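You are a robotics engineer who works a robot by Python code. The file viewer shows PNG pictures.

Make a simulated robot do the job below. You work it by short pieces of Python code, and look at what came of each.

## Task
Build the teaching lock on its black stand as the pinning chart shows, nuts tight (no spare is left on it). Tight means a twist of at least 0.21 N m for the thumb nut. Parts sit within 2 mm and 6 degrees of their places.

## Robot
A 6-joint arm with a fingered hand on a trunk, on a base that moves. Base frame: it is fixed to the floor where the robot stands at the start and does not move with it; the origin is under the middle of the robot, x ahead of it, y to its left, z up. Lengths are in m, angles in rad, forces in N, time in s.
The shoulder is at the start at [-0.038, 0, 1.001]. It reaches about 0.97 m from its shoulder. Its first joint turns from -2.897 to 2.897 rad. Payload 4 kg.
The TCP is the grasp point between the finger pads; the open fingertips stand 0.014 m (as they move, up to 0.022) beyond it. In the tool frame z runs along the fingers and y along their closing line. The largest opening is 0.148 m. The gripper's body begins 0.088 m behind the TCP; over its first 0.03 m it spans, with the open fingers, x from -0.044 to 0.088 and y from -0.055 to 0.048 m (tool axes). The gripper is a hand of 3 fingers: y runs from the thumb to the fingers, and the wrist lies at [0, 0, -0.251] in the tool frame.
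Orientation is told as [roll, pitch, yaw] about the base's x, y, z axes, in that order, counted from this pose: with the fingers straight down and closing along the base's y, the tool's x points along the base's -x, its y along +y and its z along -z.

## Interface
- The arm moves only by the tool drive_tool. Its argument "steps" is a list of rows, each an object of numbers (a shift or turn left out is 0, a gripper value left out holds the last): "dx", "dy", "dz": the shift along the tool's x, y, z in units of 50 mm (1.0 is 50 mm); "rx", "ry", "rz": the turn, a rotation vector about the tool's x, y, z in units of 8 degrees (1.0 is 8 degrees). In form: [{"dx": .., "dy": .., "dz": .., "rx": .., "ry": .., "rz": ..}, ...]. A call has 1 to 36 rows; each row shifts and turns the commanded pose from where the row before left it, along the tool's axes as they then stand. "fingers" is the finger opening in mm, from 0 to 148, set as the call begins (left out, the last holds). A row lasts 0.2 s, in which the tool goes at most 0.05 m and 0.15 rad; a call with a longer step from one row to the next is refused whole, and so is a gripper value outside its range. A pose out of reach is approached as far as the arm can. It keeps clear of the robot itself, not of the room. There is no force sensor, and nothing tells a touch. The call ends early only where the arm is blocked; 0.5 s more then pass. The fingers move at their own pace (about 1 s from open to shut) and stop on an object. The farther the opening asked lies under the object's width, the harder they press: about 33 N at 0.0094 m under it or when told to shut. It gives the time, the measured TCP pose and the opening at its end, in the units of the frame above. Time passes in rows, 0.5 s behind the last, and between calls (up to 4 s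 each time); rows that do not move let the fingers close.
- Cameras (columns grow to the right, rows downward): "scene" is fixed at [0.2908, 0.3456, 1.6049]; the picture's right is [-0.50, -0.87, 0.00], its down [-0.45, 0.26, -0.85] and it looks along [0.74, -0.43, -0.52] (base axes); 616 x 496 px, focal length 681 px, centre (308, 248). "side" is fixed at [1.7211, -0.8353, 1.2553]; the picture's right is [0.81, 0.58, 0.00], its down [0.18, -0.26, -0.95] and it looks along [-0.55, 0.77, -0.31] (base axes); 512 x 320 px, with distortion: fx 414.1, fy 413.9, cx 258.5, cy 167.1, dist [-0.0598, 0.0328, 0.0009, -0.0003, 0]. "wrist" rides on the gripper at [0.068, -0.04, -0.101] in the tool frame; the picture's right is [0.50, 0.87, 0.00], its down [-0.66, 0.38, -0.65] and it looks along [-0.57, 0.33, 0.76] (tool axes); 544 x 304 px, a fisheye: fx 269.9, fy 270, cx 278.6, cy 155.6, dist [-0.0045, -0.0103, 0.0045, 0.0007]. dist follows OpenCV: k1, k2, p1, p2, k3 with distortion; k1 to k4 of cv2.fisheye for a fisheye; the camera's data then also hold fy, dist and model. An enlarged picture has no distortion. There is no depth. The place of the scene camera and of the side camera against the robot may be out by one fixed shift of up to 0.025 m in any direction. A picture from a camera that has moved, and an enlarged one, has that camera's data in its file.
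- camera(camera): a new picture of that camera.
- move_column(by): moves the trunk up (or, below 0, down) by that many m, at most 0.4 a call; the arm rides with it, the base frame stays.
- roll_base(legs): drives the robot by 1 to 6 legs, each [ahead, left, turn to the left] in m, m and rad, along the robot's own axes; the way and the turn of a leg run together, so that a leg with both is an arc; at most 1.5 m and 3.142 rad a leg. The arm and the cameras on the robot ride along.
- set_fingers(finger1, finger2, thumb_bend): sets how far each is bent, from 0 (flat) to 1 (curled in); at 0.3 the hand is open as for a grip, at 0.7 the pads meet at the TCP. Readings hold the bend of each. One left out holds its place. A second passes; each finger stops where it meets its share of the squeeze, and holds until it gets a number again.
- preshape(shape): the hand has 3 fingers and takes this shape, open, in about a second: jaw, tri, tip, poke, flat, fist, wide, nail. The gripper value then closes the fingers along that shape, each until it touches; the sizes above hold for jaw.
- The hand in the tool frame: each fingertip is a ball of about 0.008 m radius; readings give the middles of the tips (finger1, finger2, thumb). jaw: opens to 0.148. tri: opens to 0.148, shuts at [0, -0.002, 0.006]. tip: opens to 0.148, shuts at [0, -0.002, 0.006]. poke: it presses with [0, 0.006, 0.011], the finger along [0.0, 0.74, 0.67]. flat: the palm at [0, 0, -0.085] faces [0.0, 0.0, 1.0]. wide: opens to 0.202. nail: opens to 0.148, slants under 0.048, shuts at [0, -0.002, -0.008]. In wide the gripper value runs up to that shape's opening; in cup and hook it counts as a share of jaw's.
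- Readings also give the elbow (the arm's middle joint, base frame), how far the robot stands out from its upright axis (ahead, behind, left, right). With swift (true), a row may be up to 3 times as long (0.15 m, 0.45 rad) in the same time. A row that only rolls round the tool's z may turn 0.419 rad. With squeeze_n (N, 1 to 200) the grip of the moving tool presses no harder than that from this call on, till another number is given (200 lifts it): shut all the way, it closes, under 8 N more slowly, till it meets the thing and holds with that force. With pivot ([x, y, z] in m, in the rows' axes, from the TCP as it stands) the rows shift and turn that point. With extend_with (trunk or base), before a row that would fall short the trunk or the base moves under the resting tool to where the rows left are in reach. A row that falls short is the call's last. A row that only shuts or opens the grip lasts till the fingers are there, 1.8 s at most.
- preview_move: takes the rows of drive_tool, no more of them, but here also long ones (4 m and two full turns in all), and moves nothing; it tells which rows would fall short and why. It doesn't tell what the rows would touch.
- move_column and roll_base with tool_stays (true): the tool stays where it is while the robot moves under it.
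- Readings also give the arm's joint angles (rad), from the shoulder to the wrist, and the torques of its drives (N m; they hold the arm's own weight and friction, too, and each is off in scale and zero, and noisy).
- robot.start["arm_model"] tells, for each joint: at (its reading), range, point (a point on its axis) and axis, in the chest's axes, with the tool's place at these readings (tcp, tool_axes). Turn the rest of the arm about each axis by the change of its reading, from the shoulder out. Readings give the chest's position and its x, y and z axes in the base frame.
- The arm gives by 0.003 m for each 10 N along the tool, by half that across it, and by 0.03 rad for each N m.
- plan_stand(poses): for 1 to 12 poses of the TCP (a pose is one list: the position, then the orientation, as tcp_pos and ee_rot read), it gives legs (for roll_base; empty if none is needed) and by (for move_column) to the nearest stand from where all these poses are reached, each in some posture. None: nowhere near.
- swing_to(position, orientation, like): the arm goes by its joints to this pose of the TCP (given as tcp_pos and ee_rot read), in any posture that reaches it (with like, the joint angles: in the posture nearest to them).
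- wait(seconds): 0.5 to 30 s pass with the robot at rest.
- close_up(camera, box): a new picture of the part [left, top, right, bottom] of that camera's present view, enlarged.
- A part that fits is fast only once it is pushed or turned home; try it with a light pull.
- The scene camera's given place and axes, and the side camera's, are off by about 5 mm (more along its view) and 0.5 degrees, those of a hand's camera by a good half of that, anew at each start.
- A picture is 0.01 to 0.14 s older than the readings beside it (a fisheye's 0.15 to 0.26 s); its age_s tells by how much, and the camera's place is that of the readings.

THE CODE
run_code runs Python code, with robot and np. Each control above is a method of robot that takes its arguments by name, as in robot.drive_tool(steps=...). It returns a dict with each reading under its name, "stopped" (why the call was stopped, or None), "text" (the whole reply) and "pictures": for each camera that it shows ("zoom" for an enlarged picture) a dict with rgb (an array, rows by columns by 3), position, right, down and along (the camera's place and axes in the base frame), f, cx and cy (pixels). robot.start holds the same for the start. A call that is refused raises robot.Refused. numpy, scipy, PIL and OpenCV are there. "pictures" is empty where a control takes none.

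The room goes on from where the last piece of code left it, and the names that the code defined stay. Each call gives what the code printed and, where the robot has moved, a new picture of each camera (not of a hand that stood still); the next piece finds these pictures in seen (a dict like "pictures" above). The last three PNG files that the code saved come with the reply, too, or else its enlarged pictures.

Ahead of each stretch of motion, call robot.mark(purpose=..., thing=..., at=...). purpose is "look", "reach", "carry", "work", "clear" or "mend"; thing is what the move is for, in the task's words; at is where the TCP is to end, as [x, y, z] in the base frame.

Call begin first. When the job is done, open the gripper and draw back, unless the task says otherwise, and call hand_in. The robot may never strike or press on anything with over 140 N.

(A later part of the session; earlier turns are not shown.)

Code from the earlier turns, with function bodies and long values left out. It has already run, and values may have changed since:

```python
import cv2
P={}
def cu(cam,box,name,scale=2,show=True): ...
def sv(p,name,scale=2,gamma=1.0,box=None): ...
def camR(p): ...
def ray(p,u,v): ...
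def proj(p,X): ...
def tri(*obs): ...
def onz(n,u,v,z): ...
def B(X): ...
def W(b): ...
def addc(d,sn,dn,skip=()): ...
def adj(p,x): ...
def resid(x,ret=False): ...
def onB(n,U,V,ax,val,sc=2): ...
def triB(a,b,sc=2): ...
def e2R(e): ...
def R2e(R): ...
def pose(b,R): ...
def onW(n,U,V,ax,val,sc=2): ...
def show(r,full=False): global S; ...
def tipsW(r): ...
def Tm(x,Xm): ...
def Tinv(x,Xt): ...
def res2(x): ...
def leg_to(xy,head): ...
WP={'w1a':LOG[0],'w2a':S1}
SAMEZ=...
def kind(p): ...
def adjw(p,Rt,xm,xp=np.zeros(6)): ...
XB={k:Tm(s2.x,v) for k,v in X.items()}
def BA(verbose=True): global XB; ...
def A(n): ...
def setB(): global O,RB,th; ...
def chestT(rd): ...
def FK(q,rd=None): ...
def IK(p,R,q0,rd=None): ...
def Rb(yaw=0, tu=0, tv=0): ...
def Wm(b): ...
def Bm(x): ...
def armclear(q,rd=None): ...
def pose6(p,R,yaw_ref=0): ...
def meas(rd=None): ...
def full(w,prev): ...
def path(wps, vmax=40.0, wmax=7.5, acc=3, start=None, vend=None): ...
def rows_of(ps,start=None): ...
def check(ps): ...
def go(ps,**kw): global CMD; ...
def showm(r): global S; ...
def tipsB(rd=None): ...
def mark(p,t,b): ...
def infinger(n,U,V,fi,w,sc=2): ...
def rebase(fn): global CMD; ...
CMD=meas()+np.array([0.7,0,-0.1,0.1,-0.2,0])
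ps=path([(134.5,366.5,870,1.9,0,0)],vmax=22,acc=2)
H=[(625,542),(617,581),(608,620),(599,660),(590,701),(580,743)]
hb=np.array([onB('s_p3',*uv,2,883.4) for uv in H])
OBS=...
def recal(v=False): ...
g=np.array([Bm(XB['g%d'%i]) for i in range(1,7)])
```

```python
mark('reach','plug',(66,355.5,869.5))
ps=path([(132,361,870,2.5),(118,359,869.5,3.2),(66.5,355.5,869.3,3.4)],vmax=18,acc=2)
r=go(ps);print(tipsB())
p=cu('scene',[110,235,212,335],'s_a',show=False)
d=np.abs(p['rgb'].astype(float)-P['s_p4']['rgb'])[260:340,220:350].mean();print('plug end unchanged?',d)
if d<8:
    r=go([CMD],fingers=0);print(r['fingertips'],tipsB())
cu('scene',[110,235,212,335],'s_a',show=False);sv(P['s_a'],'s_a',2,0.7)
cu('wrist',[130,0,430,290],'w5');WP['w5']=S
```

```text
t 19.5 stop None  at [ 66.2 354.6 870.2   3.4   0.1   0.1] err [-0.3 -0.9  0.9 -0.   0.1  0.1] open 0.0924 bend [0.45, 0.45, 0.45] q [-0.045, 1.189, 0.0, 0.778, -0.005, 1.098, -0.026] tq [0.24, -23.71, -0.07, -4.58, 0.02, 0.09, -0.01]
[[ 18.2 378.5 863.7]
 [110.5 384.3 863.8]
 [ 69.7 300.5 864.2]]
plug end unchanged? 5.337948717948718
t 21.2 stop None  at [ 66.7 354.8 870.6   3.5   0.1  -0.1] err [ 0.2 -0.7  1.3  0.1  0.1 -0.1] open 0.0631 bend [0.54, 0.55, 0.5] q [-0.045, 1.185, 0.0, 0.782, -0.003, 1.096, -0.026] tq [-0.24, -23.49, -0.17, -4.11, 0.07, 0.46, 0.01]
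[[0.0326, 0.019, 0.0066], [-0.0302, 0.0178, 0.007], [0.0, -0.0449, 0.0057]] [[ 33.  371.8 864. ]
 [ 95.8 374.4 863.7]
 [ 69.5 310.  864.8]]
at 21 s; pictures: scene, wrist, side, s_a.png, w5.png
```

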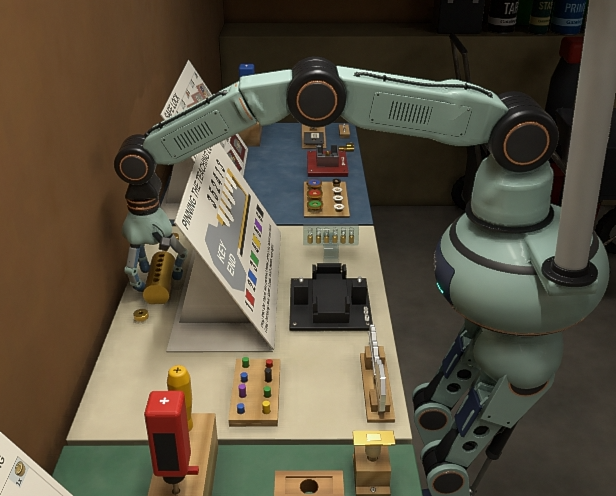

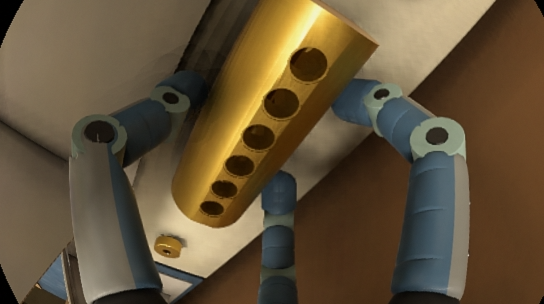

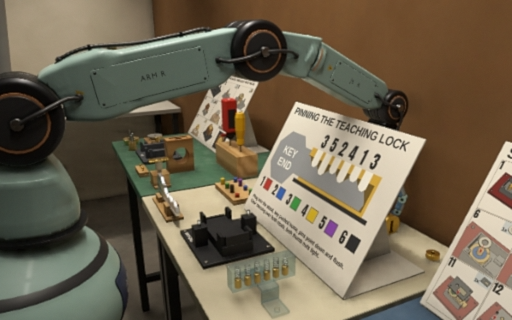

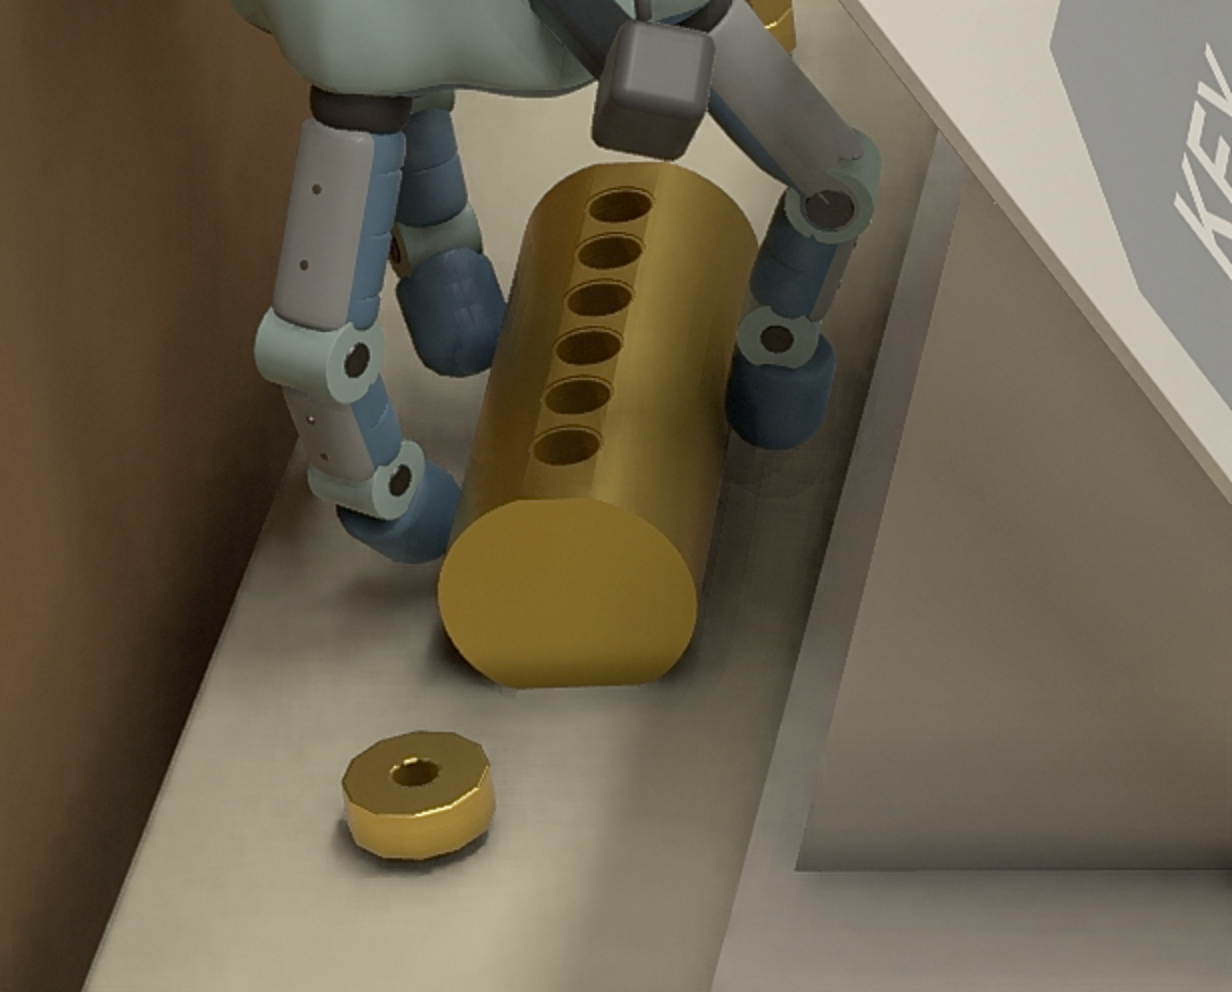

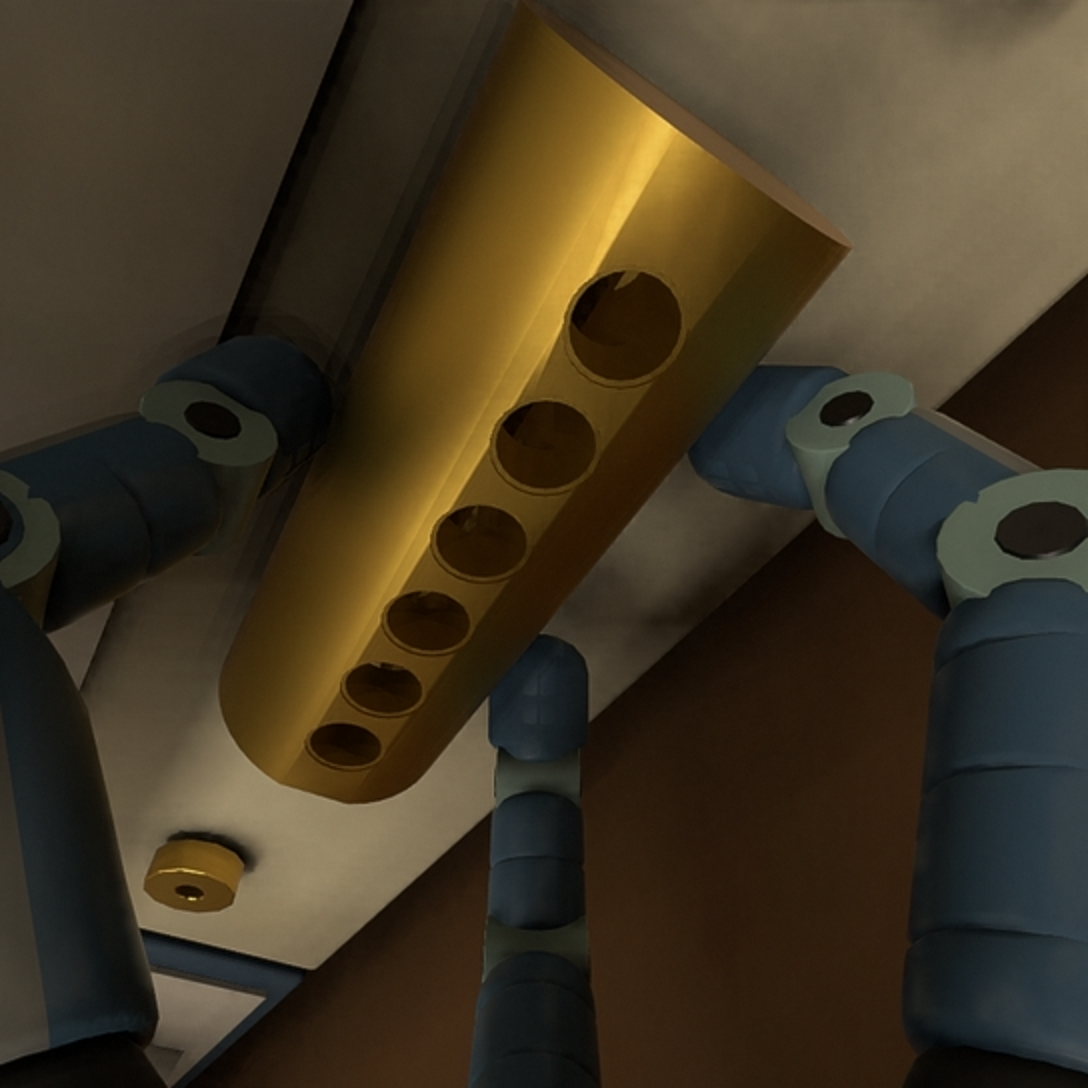

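```python
S5=S
mark('carry','plug',(-0.8,-14.4,901))
r=go(path([(66.5,355.5,900)],vmax=15,acc=2))
p=cu('wrist',[130,0,430,290],'w6');WP['w6']=S
def shift(a,b,box):
    l,t,r_,b_=box;A_=cv2.cvtColor(a['rgb'],cv2.COLOR_RGB2GRAY).astype(np.float32);B_=cv2.cvtColor(b['rgb'],cv2.COLOR_RGB2GRAY).astype(np.float32)
    m=12;res=cv2.matchTemplate(B_[t-m:b_+m,l-m:r_+m],A_[t:b_,l:r_],cv2.TM_CCOEFF_NORMED);_,mx,_,loc=cv2.minMaxLoc(res);return loc[0]-m,loc[1]-m,round(mx,2)
print(shift(P['w5'],p,(278,130,346,198)),shift(P['w5'],p,(150,325,215,388)))
```

```text
t 22.5 stop None  at [ 66.8 354.7 901.2   3.3   0.1   0. ] err [ 0.3 -0.8  1.2 -0.1  0.1  0. ] open 0.0042 bend [0.67, 0.68, 0.67] q [-0.045, 1.138, 0.0, 0.791, -0.003, 1.136, -0.026] tq [-0.34, -23.62, -0.25, -4.34, -0.03, -0.1, 0.07]
(12, 12, 0.44) (-12, -12, 0.13)
at 22 s; pictures: scene, wrist, side, w6.png
```

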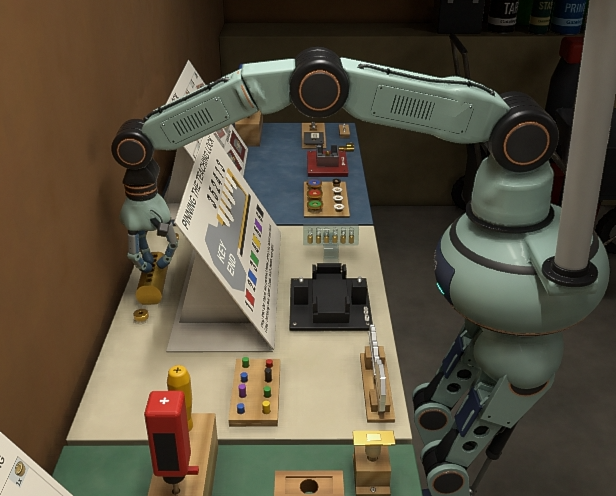

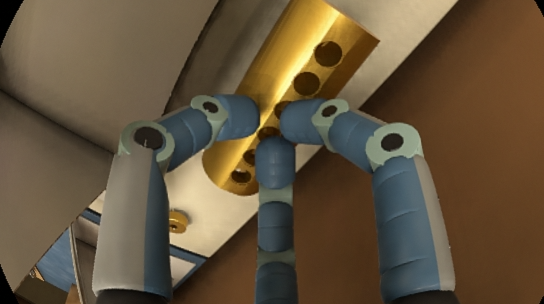

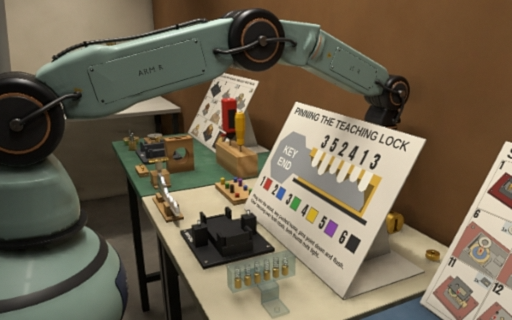

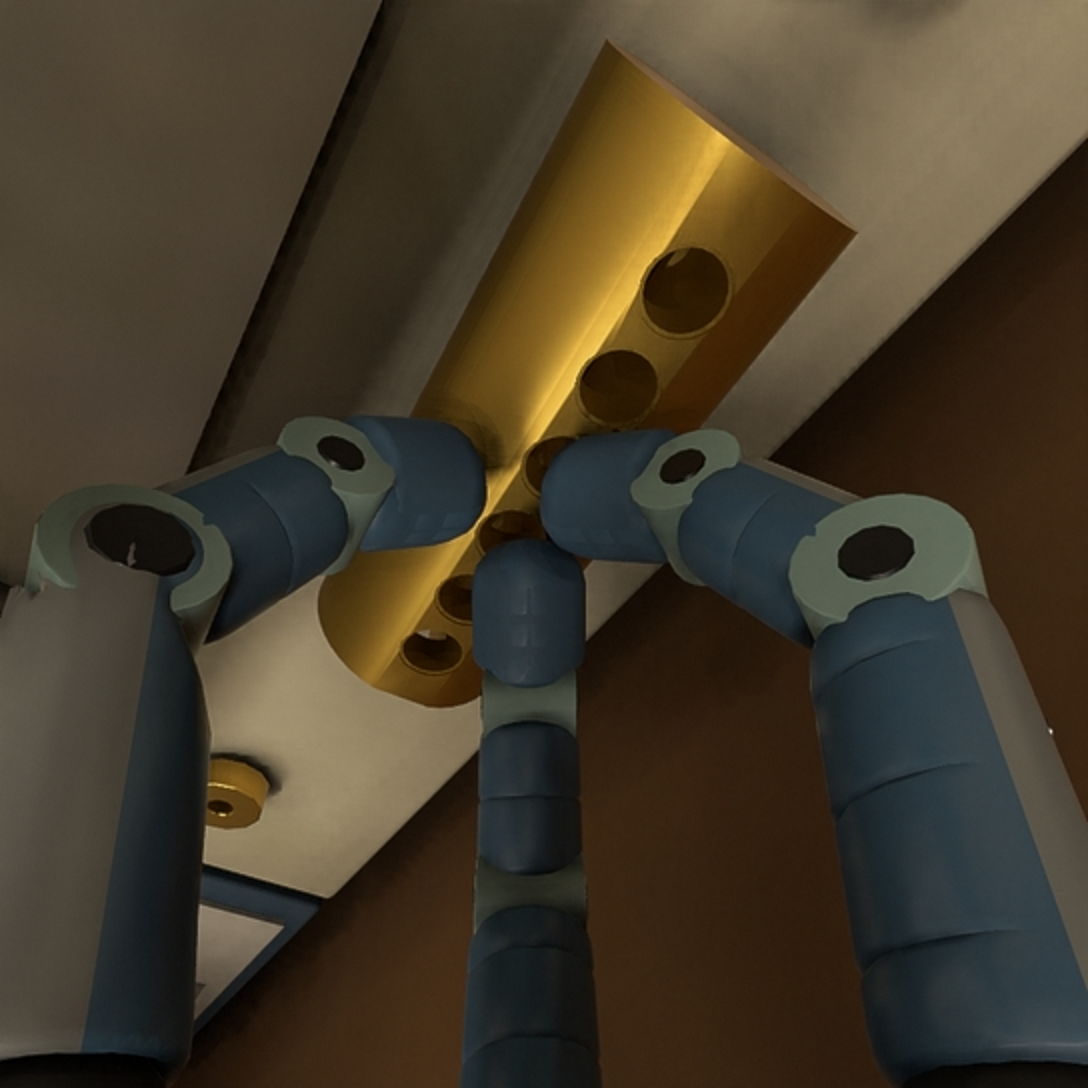

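```python
H6=[(433,651),None,None,None,(618,387),(685,290)]
a=[onB('w6',*uv,2,883.2) for uv in H6 if uv];print(a)
print([onB('w5',*uv,2,883.2) for uv in [(344,745),(545,446),(625,327)]])
cu('scene',[110,235,212,335],'s_a',show=False);sv(P['s_a'],'s_a',2,0.7)
print(S['fingertips'])
for n in('w6',):
  print('f1',infinger(n,683,465,0,-8.5),infinger(n,877,552,0,-8.5),'th',infinger(n,341,453,2,8.5),infinger(n,142,538,2,9.5))
for n in('w5',):
  print('f1',infinger(n,846,408,0,-8.5),infinger(n,1042,530,0,-8.5),'th',infinger(n,213,420,2,8.5))
```

```text
[array([110.9, 358.7, 883.2]), array([ 39.5, 354.5, 883.2]), array([ 21.5, 353.3, 883.2])]
[array([112.6, 343.2, 883.2]), array([ 42. , 339.2, 883.2]), array([ 24.3, 338.2, 883.2])]
[[0.0132, 0.0073, 0.0057], [-0.0102, 0.0063, 0.0061], [0.0003, -0.0176, 0.0066]]
f1 [30.3 -5.8] [ 47.  -36.4] th [34.6 -6.5] [ 49.6 -37.4]
f1 [50.3 -8.7] [ 58.4 -40.8] th [ 51.3 -13.2]
at 22 s; pictures: s_a.png
```

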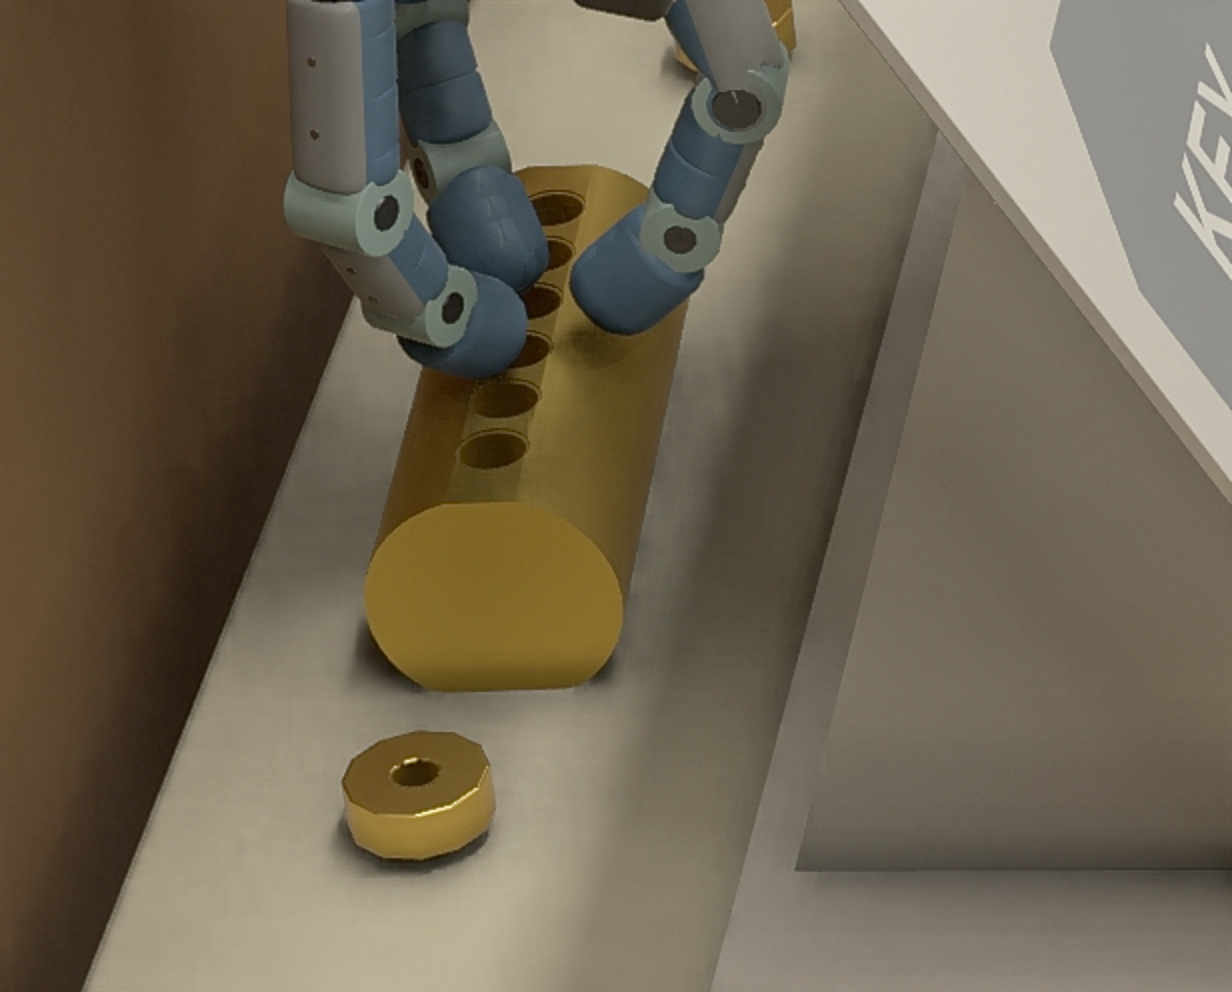

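```python
P['s_p6']=P['s_a']
print(onB('s_p6',491,449,2,883.2),onB('s_p6',504,399,2,883.2),onB('s_p6',553,208,2,883.2),onB('s_p6',485,503,2,883.2))
mark('mend','plug',(64.3,372,857.5))
ps=[np.r_[66.3,358,900.5,3.4,0,0],np.r_[65.6,364,900.5,3.4,0,0],np.r_[64.9,369,900,3.4,0,0]]
ps+=path([(64.4,371.8,892),(64.3,372.2,857.5)],vmax=14,acc=2,start=ps[-1]);check(ps[-1:])
r=go(ps,fingers=96);print(tipsB())
cu('scene',[100,205,215,320],'s_a',show=False);sv(P['s_a'],'s_a',2,0.7)
cu('wrist',[130,0,430,290],'w7');WP['w7']=S
```

```text
[ 22.5 353.  883.2] [ 40.3 353.9 883.2] [111.8 357.5 883.2] [  3.8 350.6 883.2]
[ 64.3 372.2 857.5   3.4   0.    0. ] [-0.05  1.31  0.56 -0.    1.2  -0.03]  48
t 24.5 stop None  at [ 62.4 371.6 859.1   3.3   0.1   0. ] err [-1.9 -0.6  1.6 -0.1  0.1  0. ] open 0.0962 bend [0.44, 0.44, 0.44] q [-0.047, 1.306, 0.0, 0.564, -0.003, 1.196, -0.024] tq [0.2, -24.67, -0.12, -4.77, -0.03, -0.09, 0.05]
[[ 12.6 396.8 852.4]
 [108.9 402.3 852.7]
 [ 66.2 315.4 853. ]]
at 24 s; pictures: scene, wrist, side, s_a.png, w7.png
```

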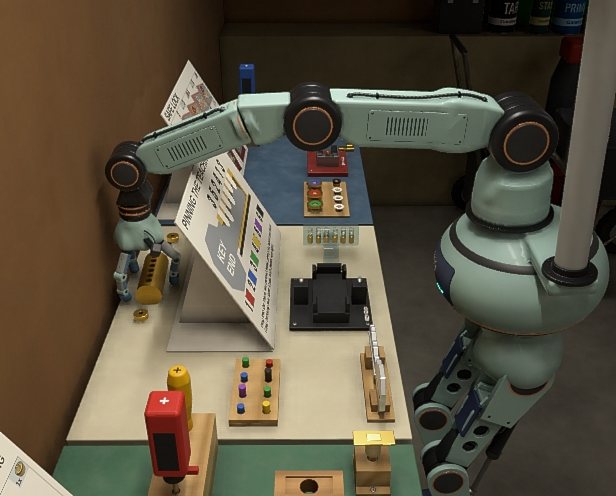

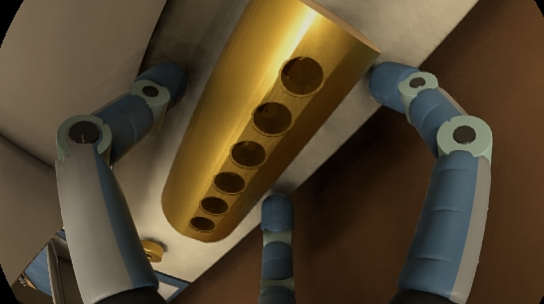

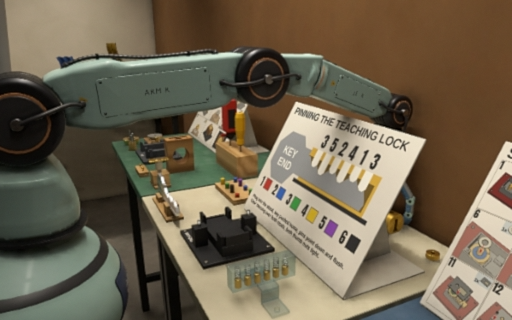

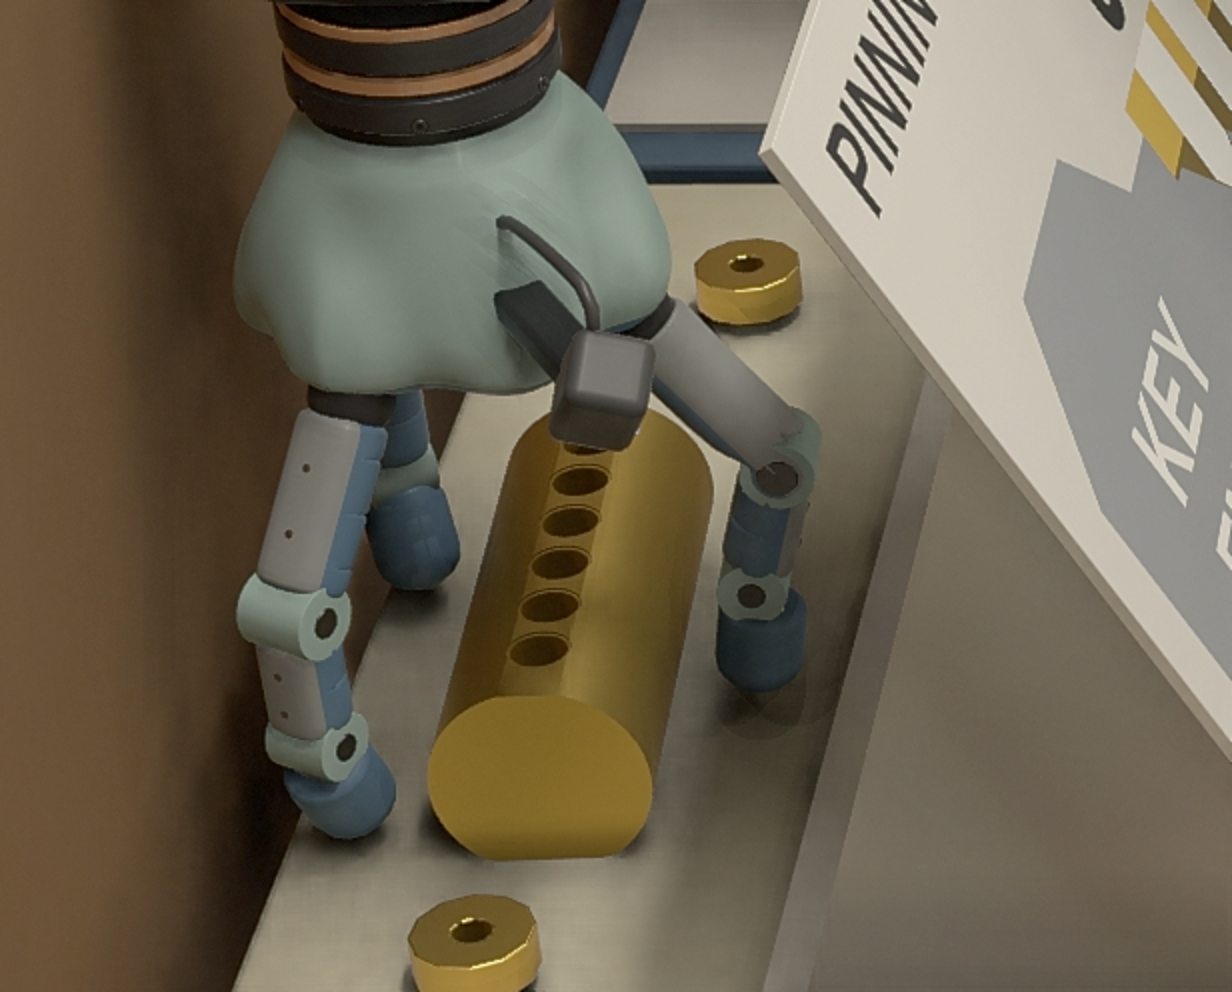

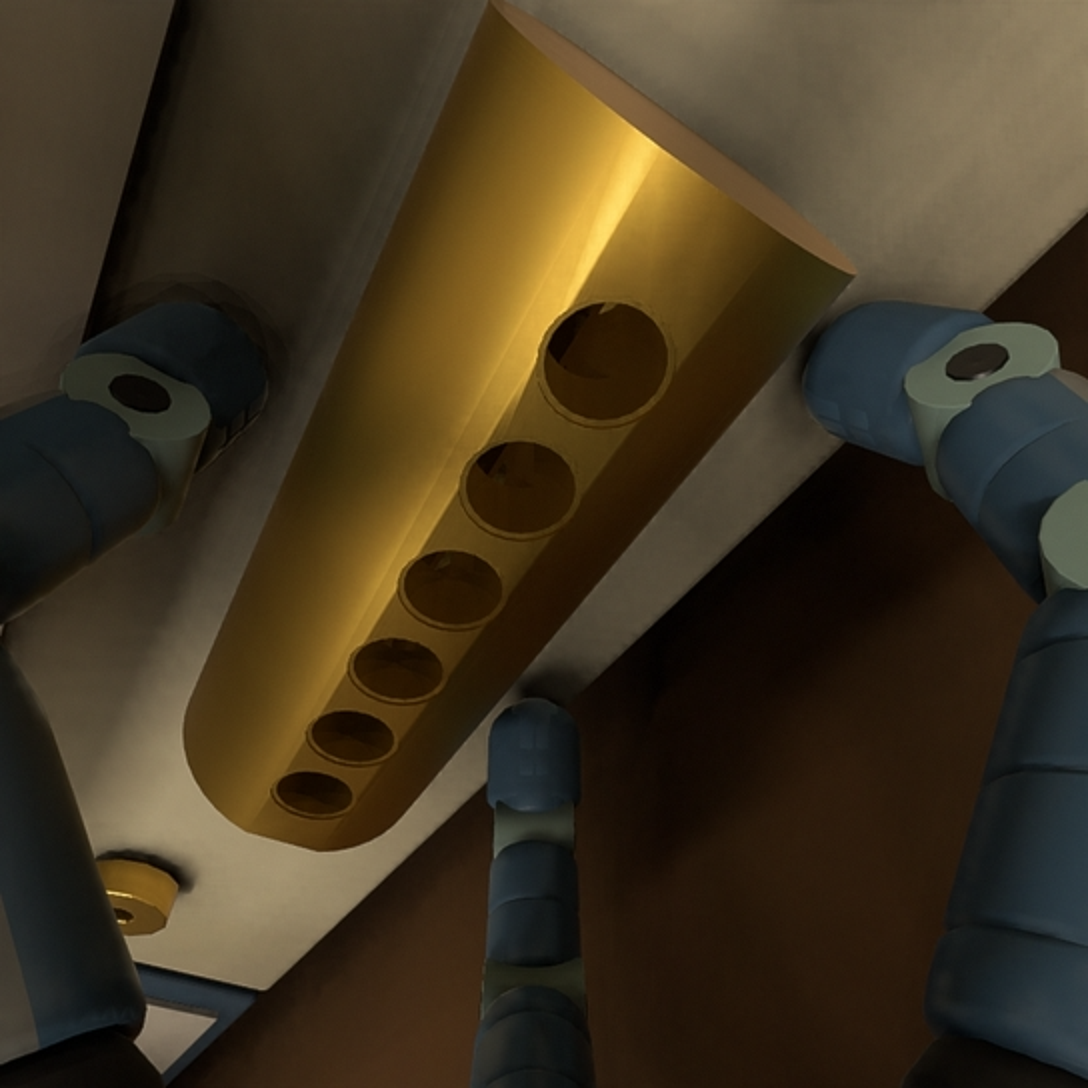

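```python
c=CMD+np.array([1.8,0,-0.3,0,0,0])
r=go([c,c],fingers=0);print(r['fingertips'],tipsB())
cu('wrist',[130,0,430,290],'w8');WP['w8']=S
print([onB('w8',*uv,2,883.2) for uv in [(313,794),(520,491),(606,363)]])
```

```text
t 25.3 stop None  at [ 66.  371.3 859.6   3.3   0.1   0. ] err [-0.1 -0.9  2.4 -0.1  0.1  0. ] open 0.0789 bend [0.49, 0.48, 0.49] q [-0.045, 1.304, 0.0, 0.565, -0.003, 1.194, -0.026] tq [0.36, -24.09, -0.17, -4.65, -0.03, 0.0, 0.03]
[[0.0417, 0.024, 0.006], [-0.042, 0.0239, 0.0053], [-0.0002, -0.0477, 0.0055]] [[ 23.  392.8 853.6]
 [106.6 397.6 854.3]
 [ 69.  323.7 854.1]]
[array([113.3, 356.1, 883.2]), array([ 43. , 352.4, 883.2]), array([ 25.1, 351.4, 883.2])]
at 25 s; pictures: scene, wrist, side, w8.png
```

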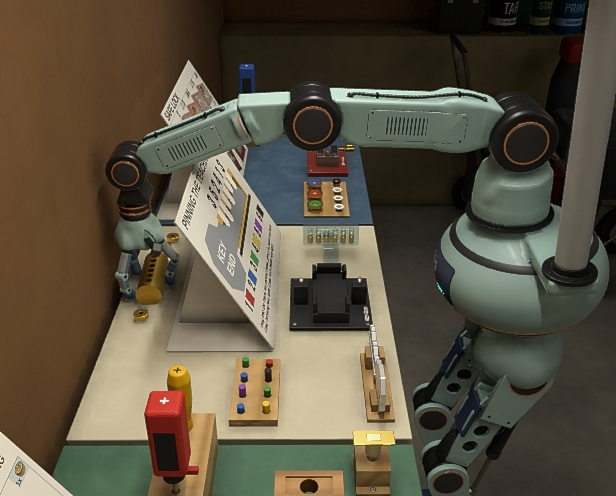

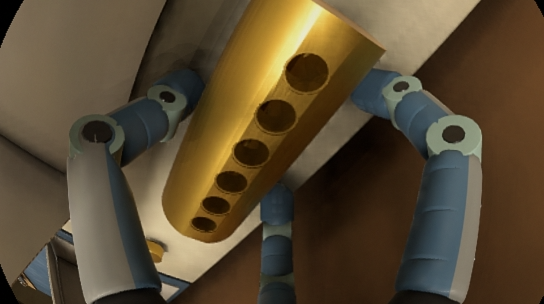

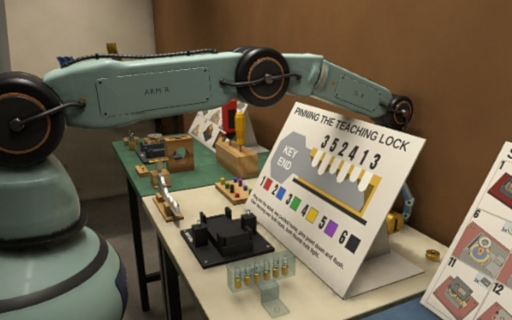

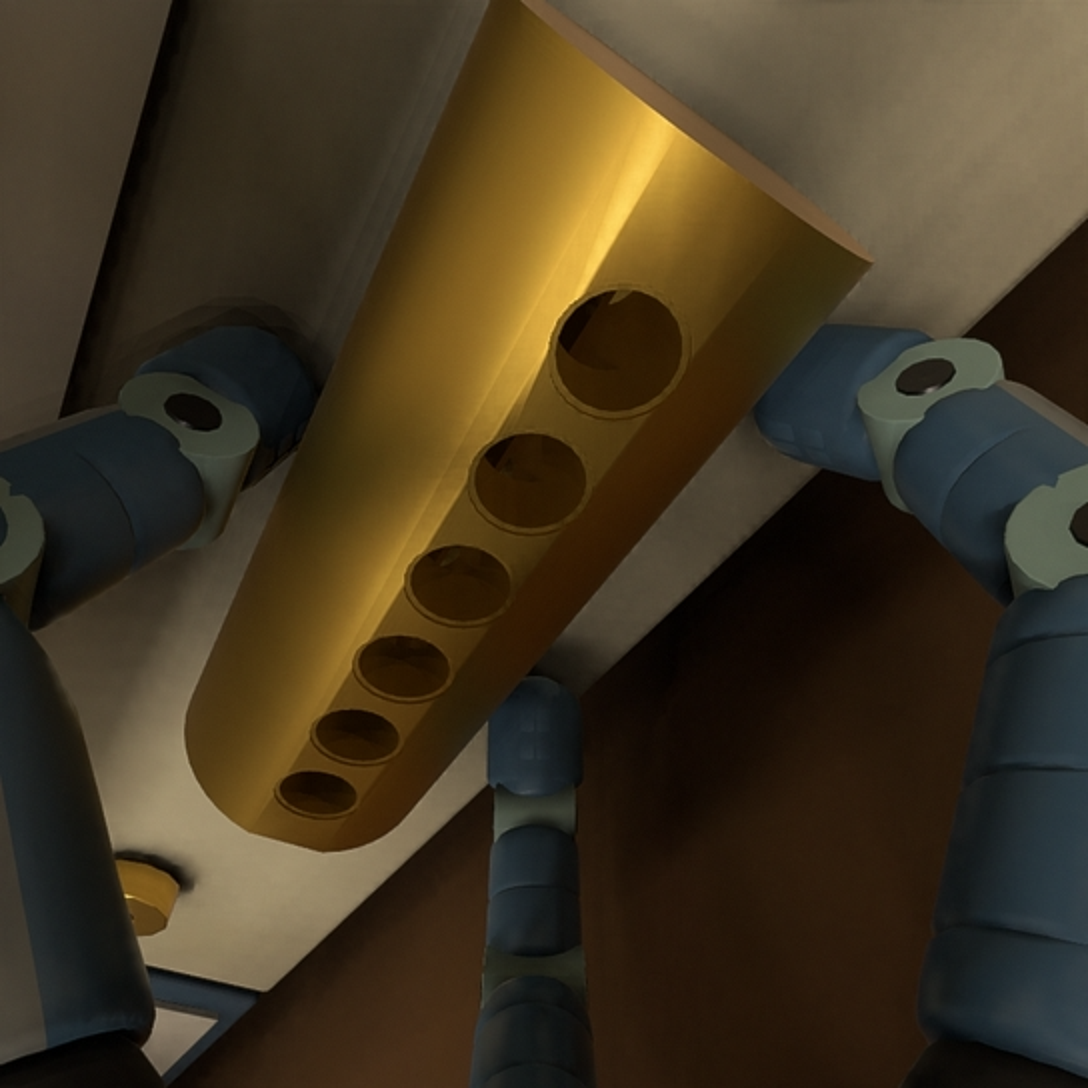

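```python
r=robot.camera(camera='wrist');print(r['text'])
if r.get('opening',1)>0.066:
    r=go([CMD],fingers=0)
else: showm(r)
print(r['fingertips'],tipsB())
cu('wrist',[130,0,430,290],'w8');WP['w8']=S
```

```text
taken
t 27.0 stop None  at [ 66.  371.1 859.1   3.3   0.1   0. ] err [-0.1 -1.1  1.9 -0.1  0.1  0. ] open 0.0546 bend [0.61, 0.61, 0.49] q [-0.045, 1.304, 0.0, 0.567, -0.003, 1.194, -0.026] tq [0.26, -24.04, -0.16, -4.7, -0.06, 0.53, 0.04]
[[0.0198, 0.0131, 0.0062], [-0.0201, 0.0131, 0.0053], [-0.0007, -0.0484, 0.0062]] [[ 45.5 383.1 852.9]
 [ 85.3 385.4 853.8]
 [ 69.5 322.9 852.9]]
at 27 s; pictures: scene, wrist, side, w8.png
```

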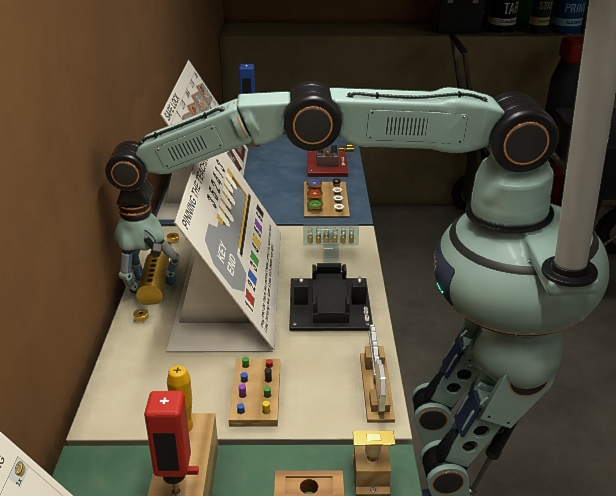

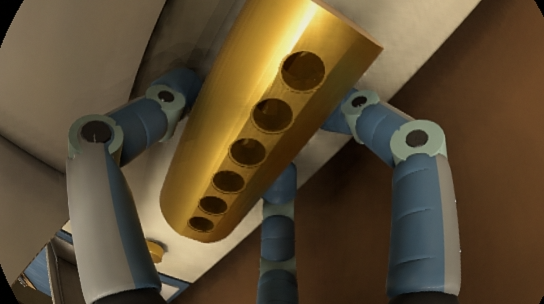

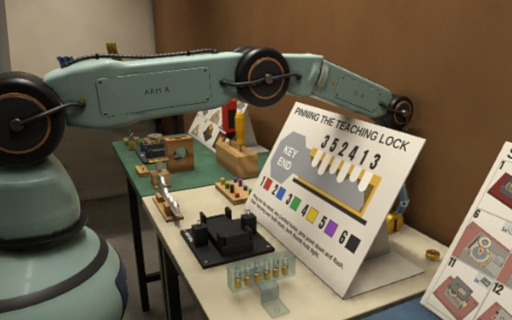

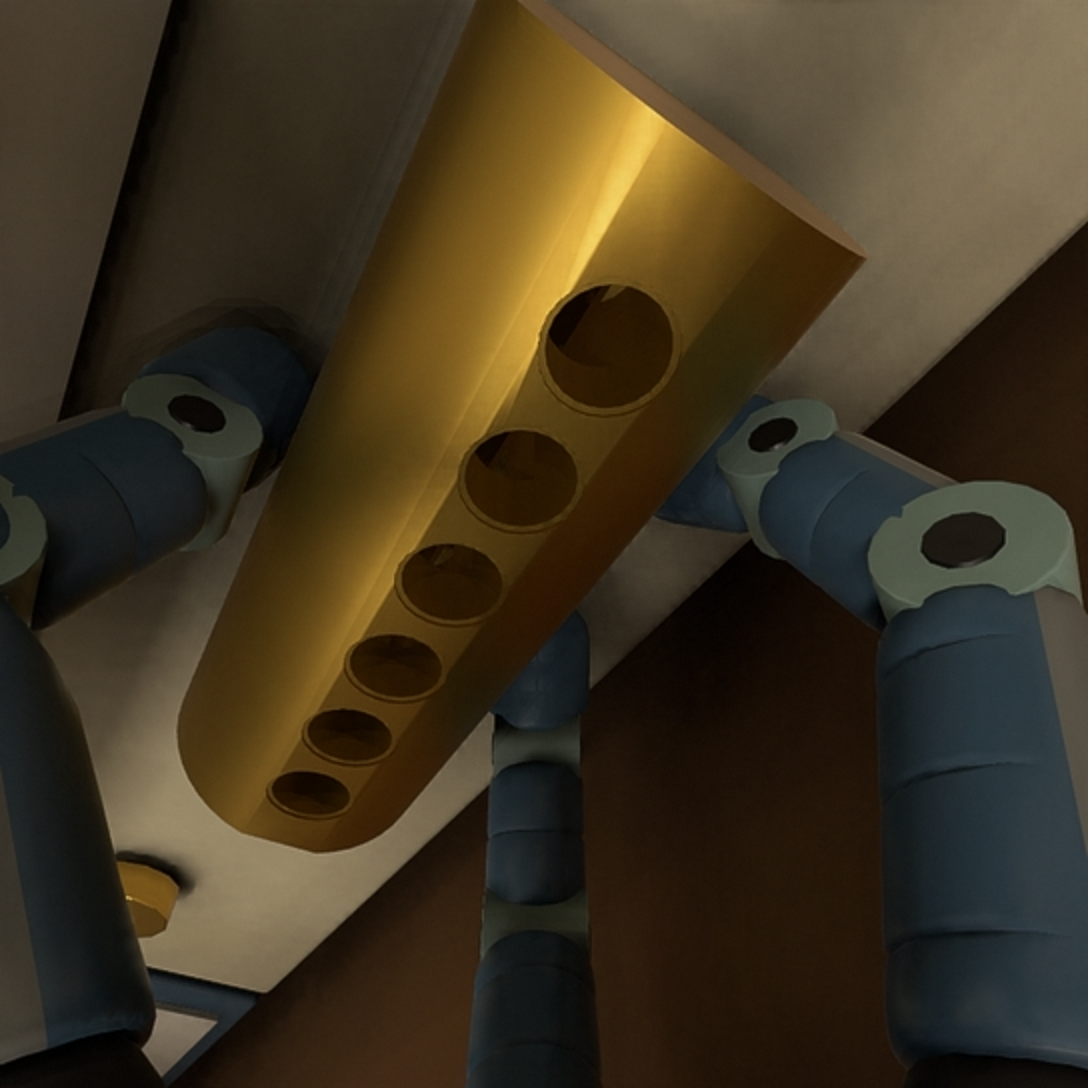

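```python
S8=S
mark('carry','plug',(0,-17.7,890))
r=go(path([(66,369,890)],vmax=12,acc=2));print(r['fingertips'])
p=cu('wrist',[130,0,430,290],'w9');WP['w9']=S
print(shift(P['w8'],p,(265,135,345,215)),shift(P['w8'],p,(130,350,200,415)))
```

```text
t 28.3 stop None  at [ 65.9 366.5 894.4   3.3   0.1   0. ] err [-0.1 -2.5  4.4 -0.1  0.1  0. ] open 0.0296 bend [0.74, 0.74, 0.55] q [-0.044, 1.222, 0.0, 0.639, -0.003, 1.206, -0.028] tq [-0.46, -20.23, -0.12, -3.93, -0.04, -1.66, 0.04]
[[0.0052, -0.0065, 0.0014], [-0.0037, -0.0084, 0.0003], [0.0001, -0.0291, 0.001]]
(6, 1, 0.48) (12, 9, 0.17)
at 28 s; pictures: scene, wrist, side, w9.png
```

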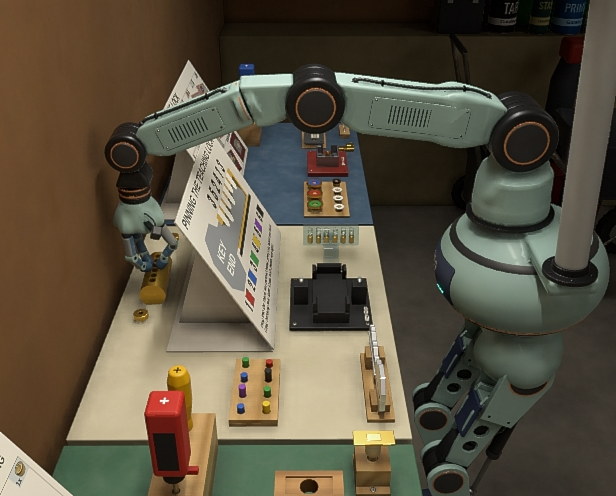

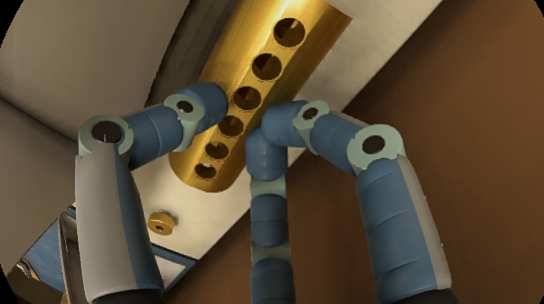

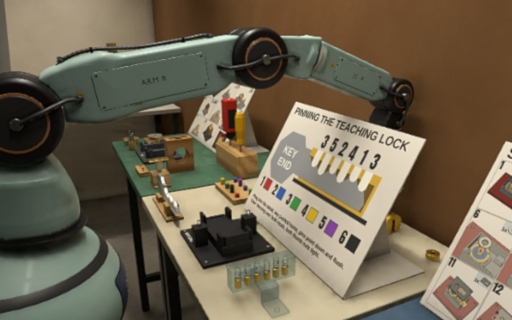

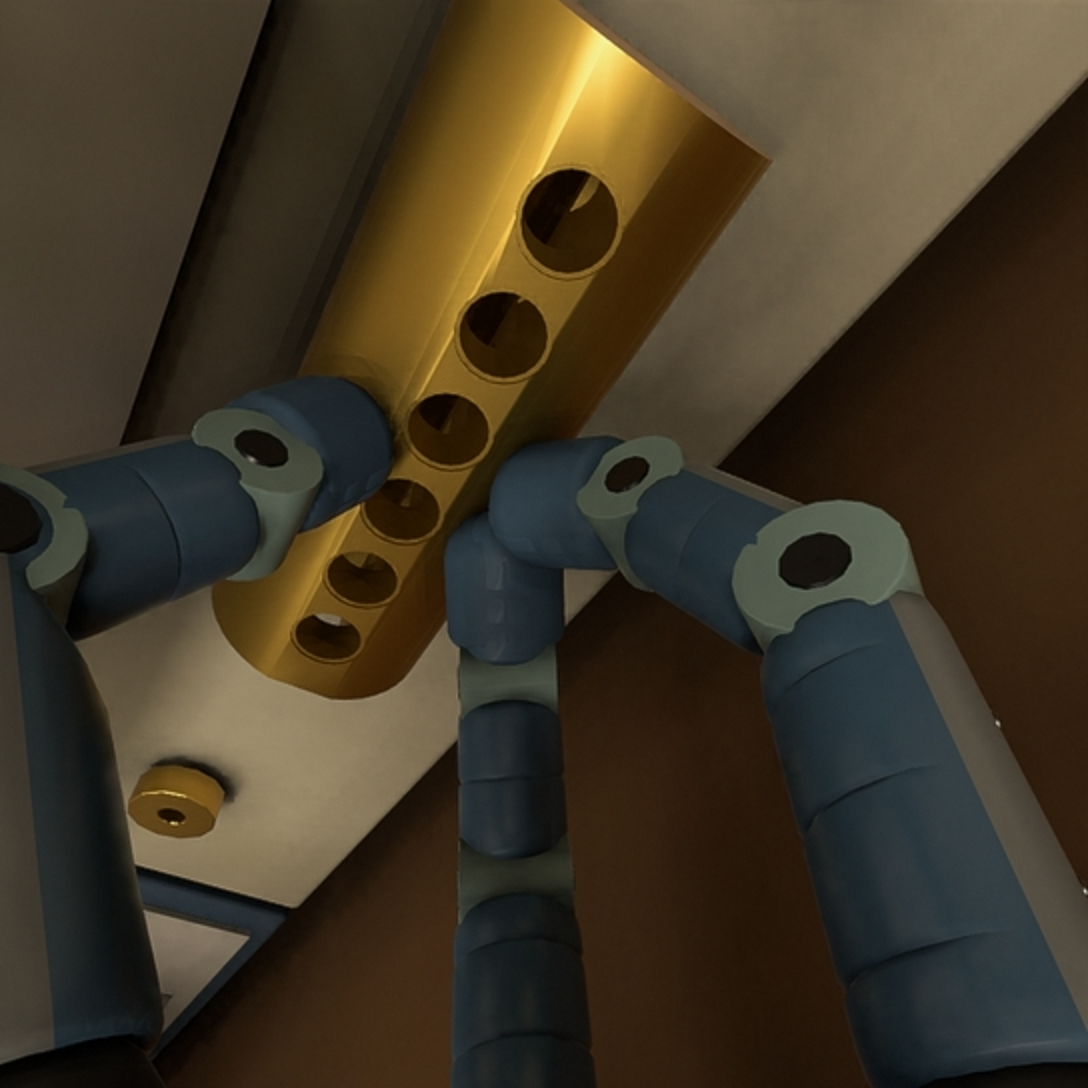

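```python
cu('scene',[110,235,212,335],'s_a',show=False);sv(P['s_a'],'s_a',2,0.7)
print([onB('w9',*uv,2,883.2) for uv in [(328,637),(504,335),(569,220)]])
print([onB('w8',*uv,2,883.2) for uv in [(309,794),(521,480),(610,348)]])
print([onB('w7',*uv,2,883.2) for uv in [(313,794),(520,491),(606,363)]])
print('f1',infinger('w8',772,435,0,-8.5),infinger('w8',963,539,0,-8.5),'th',infinger('w8',196,413,2,8.5))
print(S['text'])
```

```text
[array([112.2, 348.6, 883.2]), array([ 40.2, 345.1, 883.2]), array([ 22.1, 344. , 883.2])]
[array([113.1, 355.4, 883.2]), array([ 41.4, 351.7, 883.2]), array([ 23.4, 350.7, 883.2])]
[array([107.8, 356.2, 883.2]), array([ 39.2, 352.6, 883.2]), array([ 21.6, 351.5, 883.2])]
f1 [40.4 -7.1] [ 52.2 -38.1] th [ 53.8 -14.1]
clock: 28.3
tcp_pos: [1.4458, 0.0461, 0.8944]
ee_rot: [0.001, 0.0, -0.455]
opening: 0.0296
shape: jaw
bend: [0.74, 0.74, 0.55]
fingertips: [[0.0052, -0.0065, 0.0014], [-0.0037, -0.0084, 0.0003], [0.0001, -0.0291, 0.001]]
joint angles: [-0.044, 1.222, 0.0, 0.639, -0.003, 1.206, -0.028]
joint torques: [-0.46, -20.23, -0.12, -3.93, -0.04, -1.66, 0.04]
elbow: [1.2916, -0.2514, 1.2336]
joints allow a turn about the tool's z of: [2.967, -2.967]
trunk travel left (down, up): [-0.314, 0.003]
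robot x, y, heading: [1.1205, -0.5706, 1.044]
stands out: [0.748, 0.26, 0.34, 0.26]
chest position: [1.1041, -0.6047, 1.1687]
chest axes: [[0.502, 0.8618, -0.0732], [-0.8641, 0.5033, 0.0001], [0.0369, 0.0632, 0.9973]]
at 28 s; pictures: s_a.png
```

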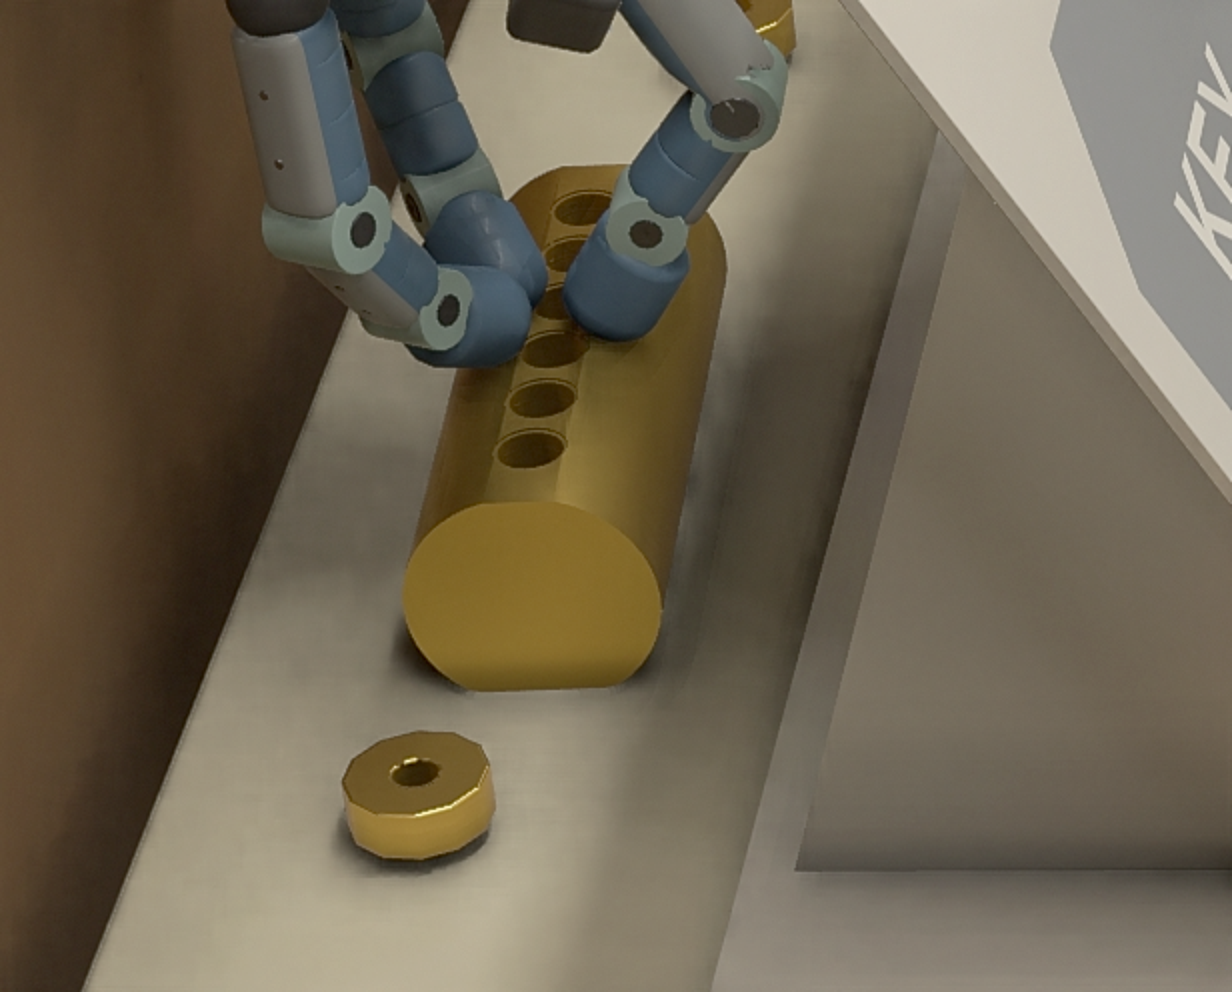

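```python
mark('mend','plug',(64.5,361,853))
ps=[np.r_[66,368,892,3.3,0,0],np.r_[65.7,365,893,3.3,0,0],np.r_[65.4,363,892.5,3.3,0,0],np.r_[65.2,362,890,3.3,0,0]]
ps+=path([(65,361.8,853)],vmax=14,acc=2,start=ps[-1]);check(ps[-1:])
r=go(ps,fingers=92);print(tipsB())
P['ref']=cu('scene',[130,270,190,318],'s_r0',show=False)
r=go([CMD],fingers=0);print(r['fingertips'],tipsB())
r=robot.wait(seconds=1.0);showm(r);print(r['fingertips'])
cu('wrist',[130,0,430,290],'w10');WP['w10']=S
cu('scene',[110,235,212,335],'s_a',show=False);sv(P['s_a'],'s_a',2,0.7)
```

```text
[ 65.  361.8 853.    3.3   0.    0. ] [-0.05  1.26  0.69 -0.    1.12 -0.02]  48
t 30.3 stop None  at [ 64.3 360.8 855.2   3.3   0.2  -0.1] err [-0.7 -1.   2.2  0.   0.2 -0.1] open 0.0935 bend [0.45, 0.45, 0.44] q [-0.047, 1.25, 0.0, 0.698, -0.005, 1.117, -0.023] tq [-0.25, -22.06, -0.27, -3.9, 0.02, -0.08, 0.07]
[[ 15.9 385.2 850.2]
 [109.7 391.  849.3]
 [ 67.  306.7 849.2]]
t 31.2 stop None  at [ 64.2 361.  855.1   3.3   0.2  -0.2] err [-0.8 -0.8  2.1  0.   0.2 -0.2] open 0.0763 bend [0.5, 0.49, 0.5] q [-0.047, 1.248, 0.0, 0.702, -0.005, 1.114, -0.023] tq [0.1, -21.72, -0.04, -3.87, 0.03, 0.37, -0.02]
[[0.0398, 0.0221, 0.0049], [-0.0408, 0.0238, 0.0059], [0.0004, -0.0449, 0.0056]] [[ 23.2 380.7 850.2]
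 [103.6 387.1 849.4]
 [ 66.5 316.2 849.3]]
t 32.4 stop None  at [ 63.7 360.2 852.8   3.3  -0.2  -0. ] err [-1.3 -1.6 -0.2 -0.  -0.2 -0. ] open 0.05 bend [0.67, 0.66, 0.55] q [-0.047, 1.251, 0.0, 0.695, -0.003, 1.122, -0.024] tq [0.56, -26.64, -0.21, -5.82, -0.14, -0.46, 0.08]
[[0.0119, 0.0133, -0.0012], [-0.0141, 0.0143, -0.0013], [0.0001, -0.0319, 0.0041]]
at 32 s; pictures: scene, wrist, side, w10.png, s_a.png
```

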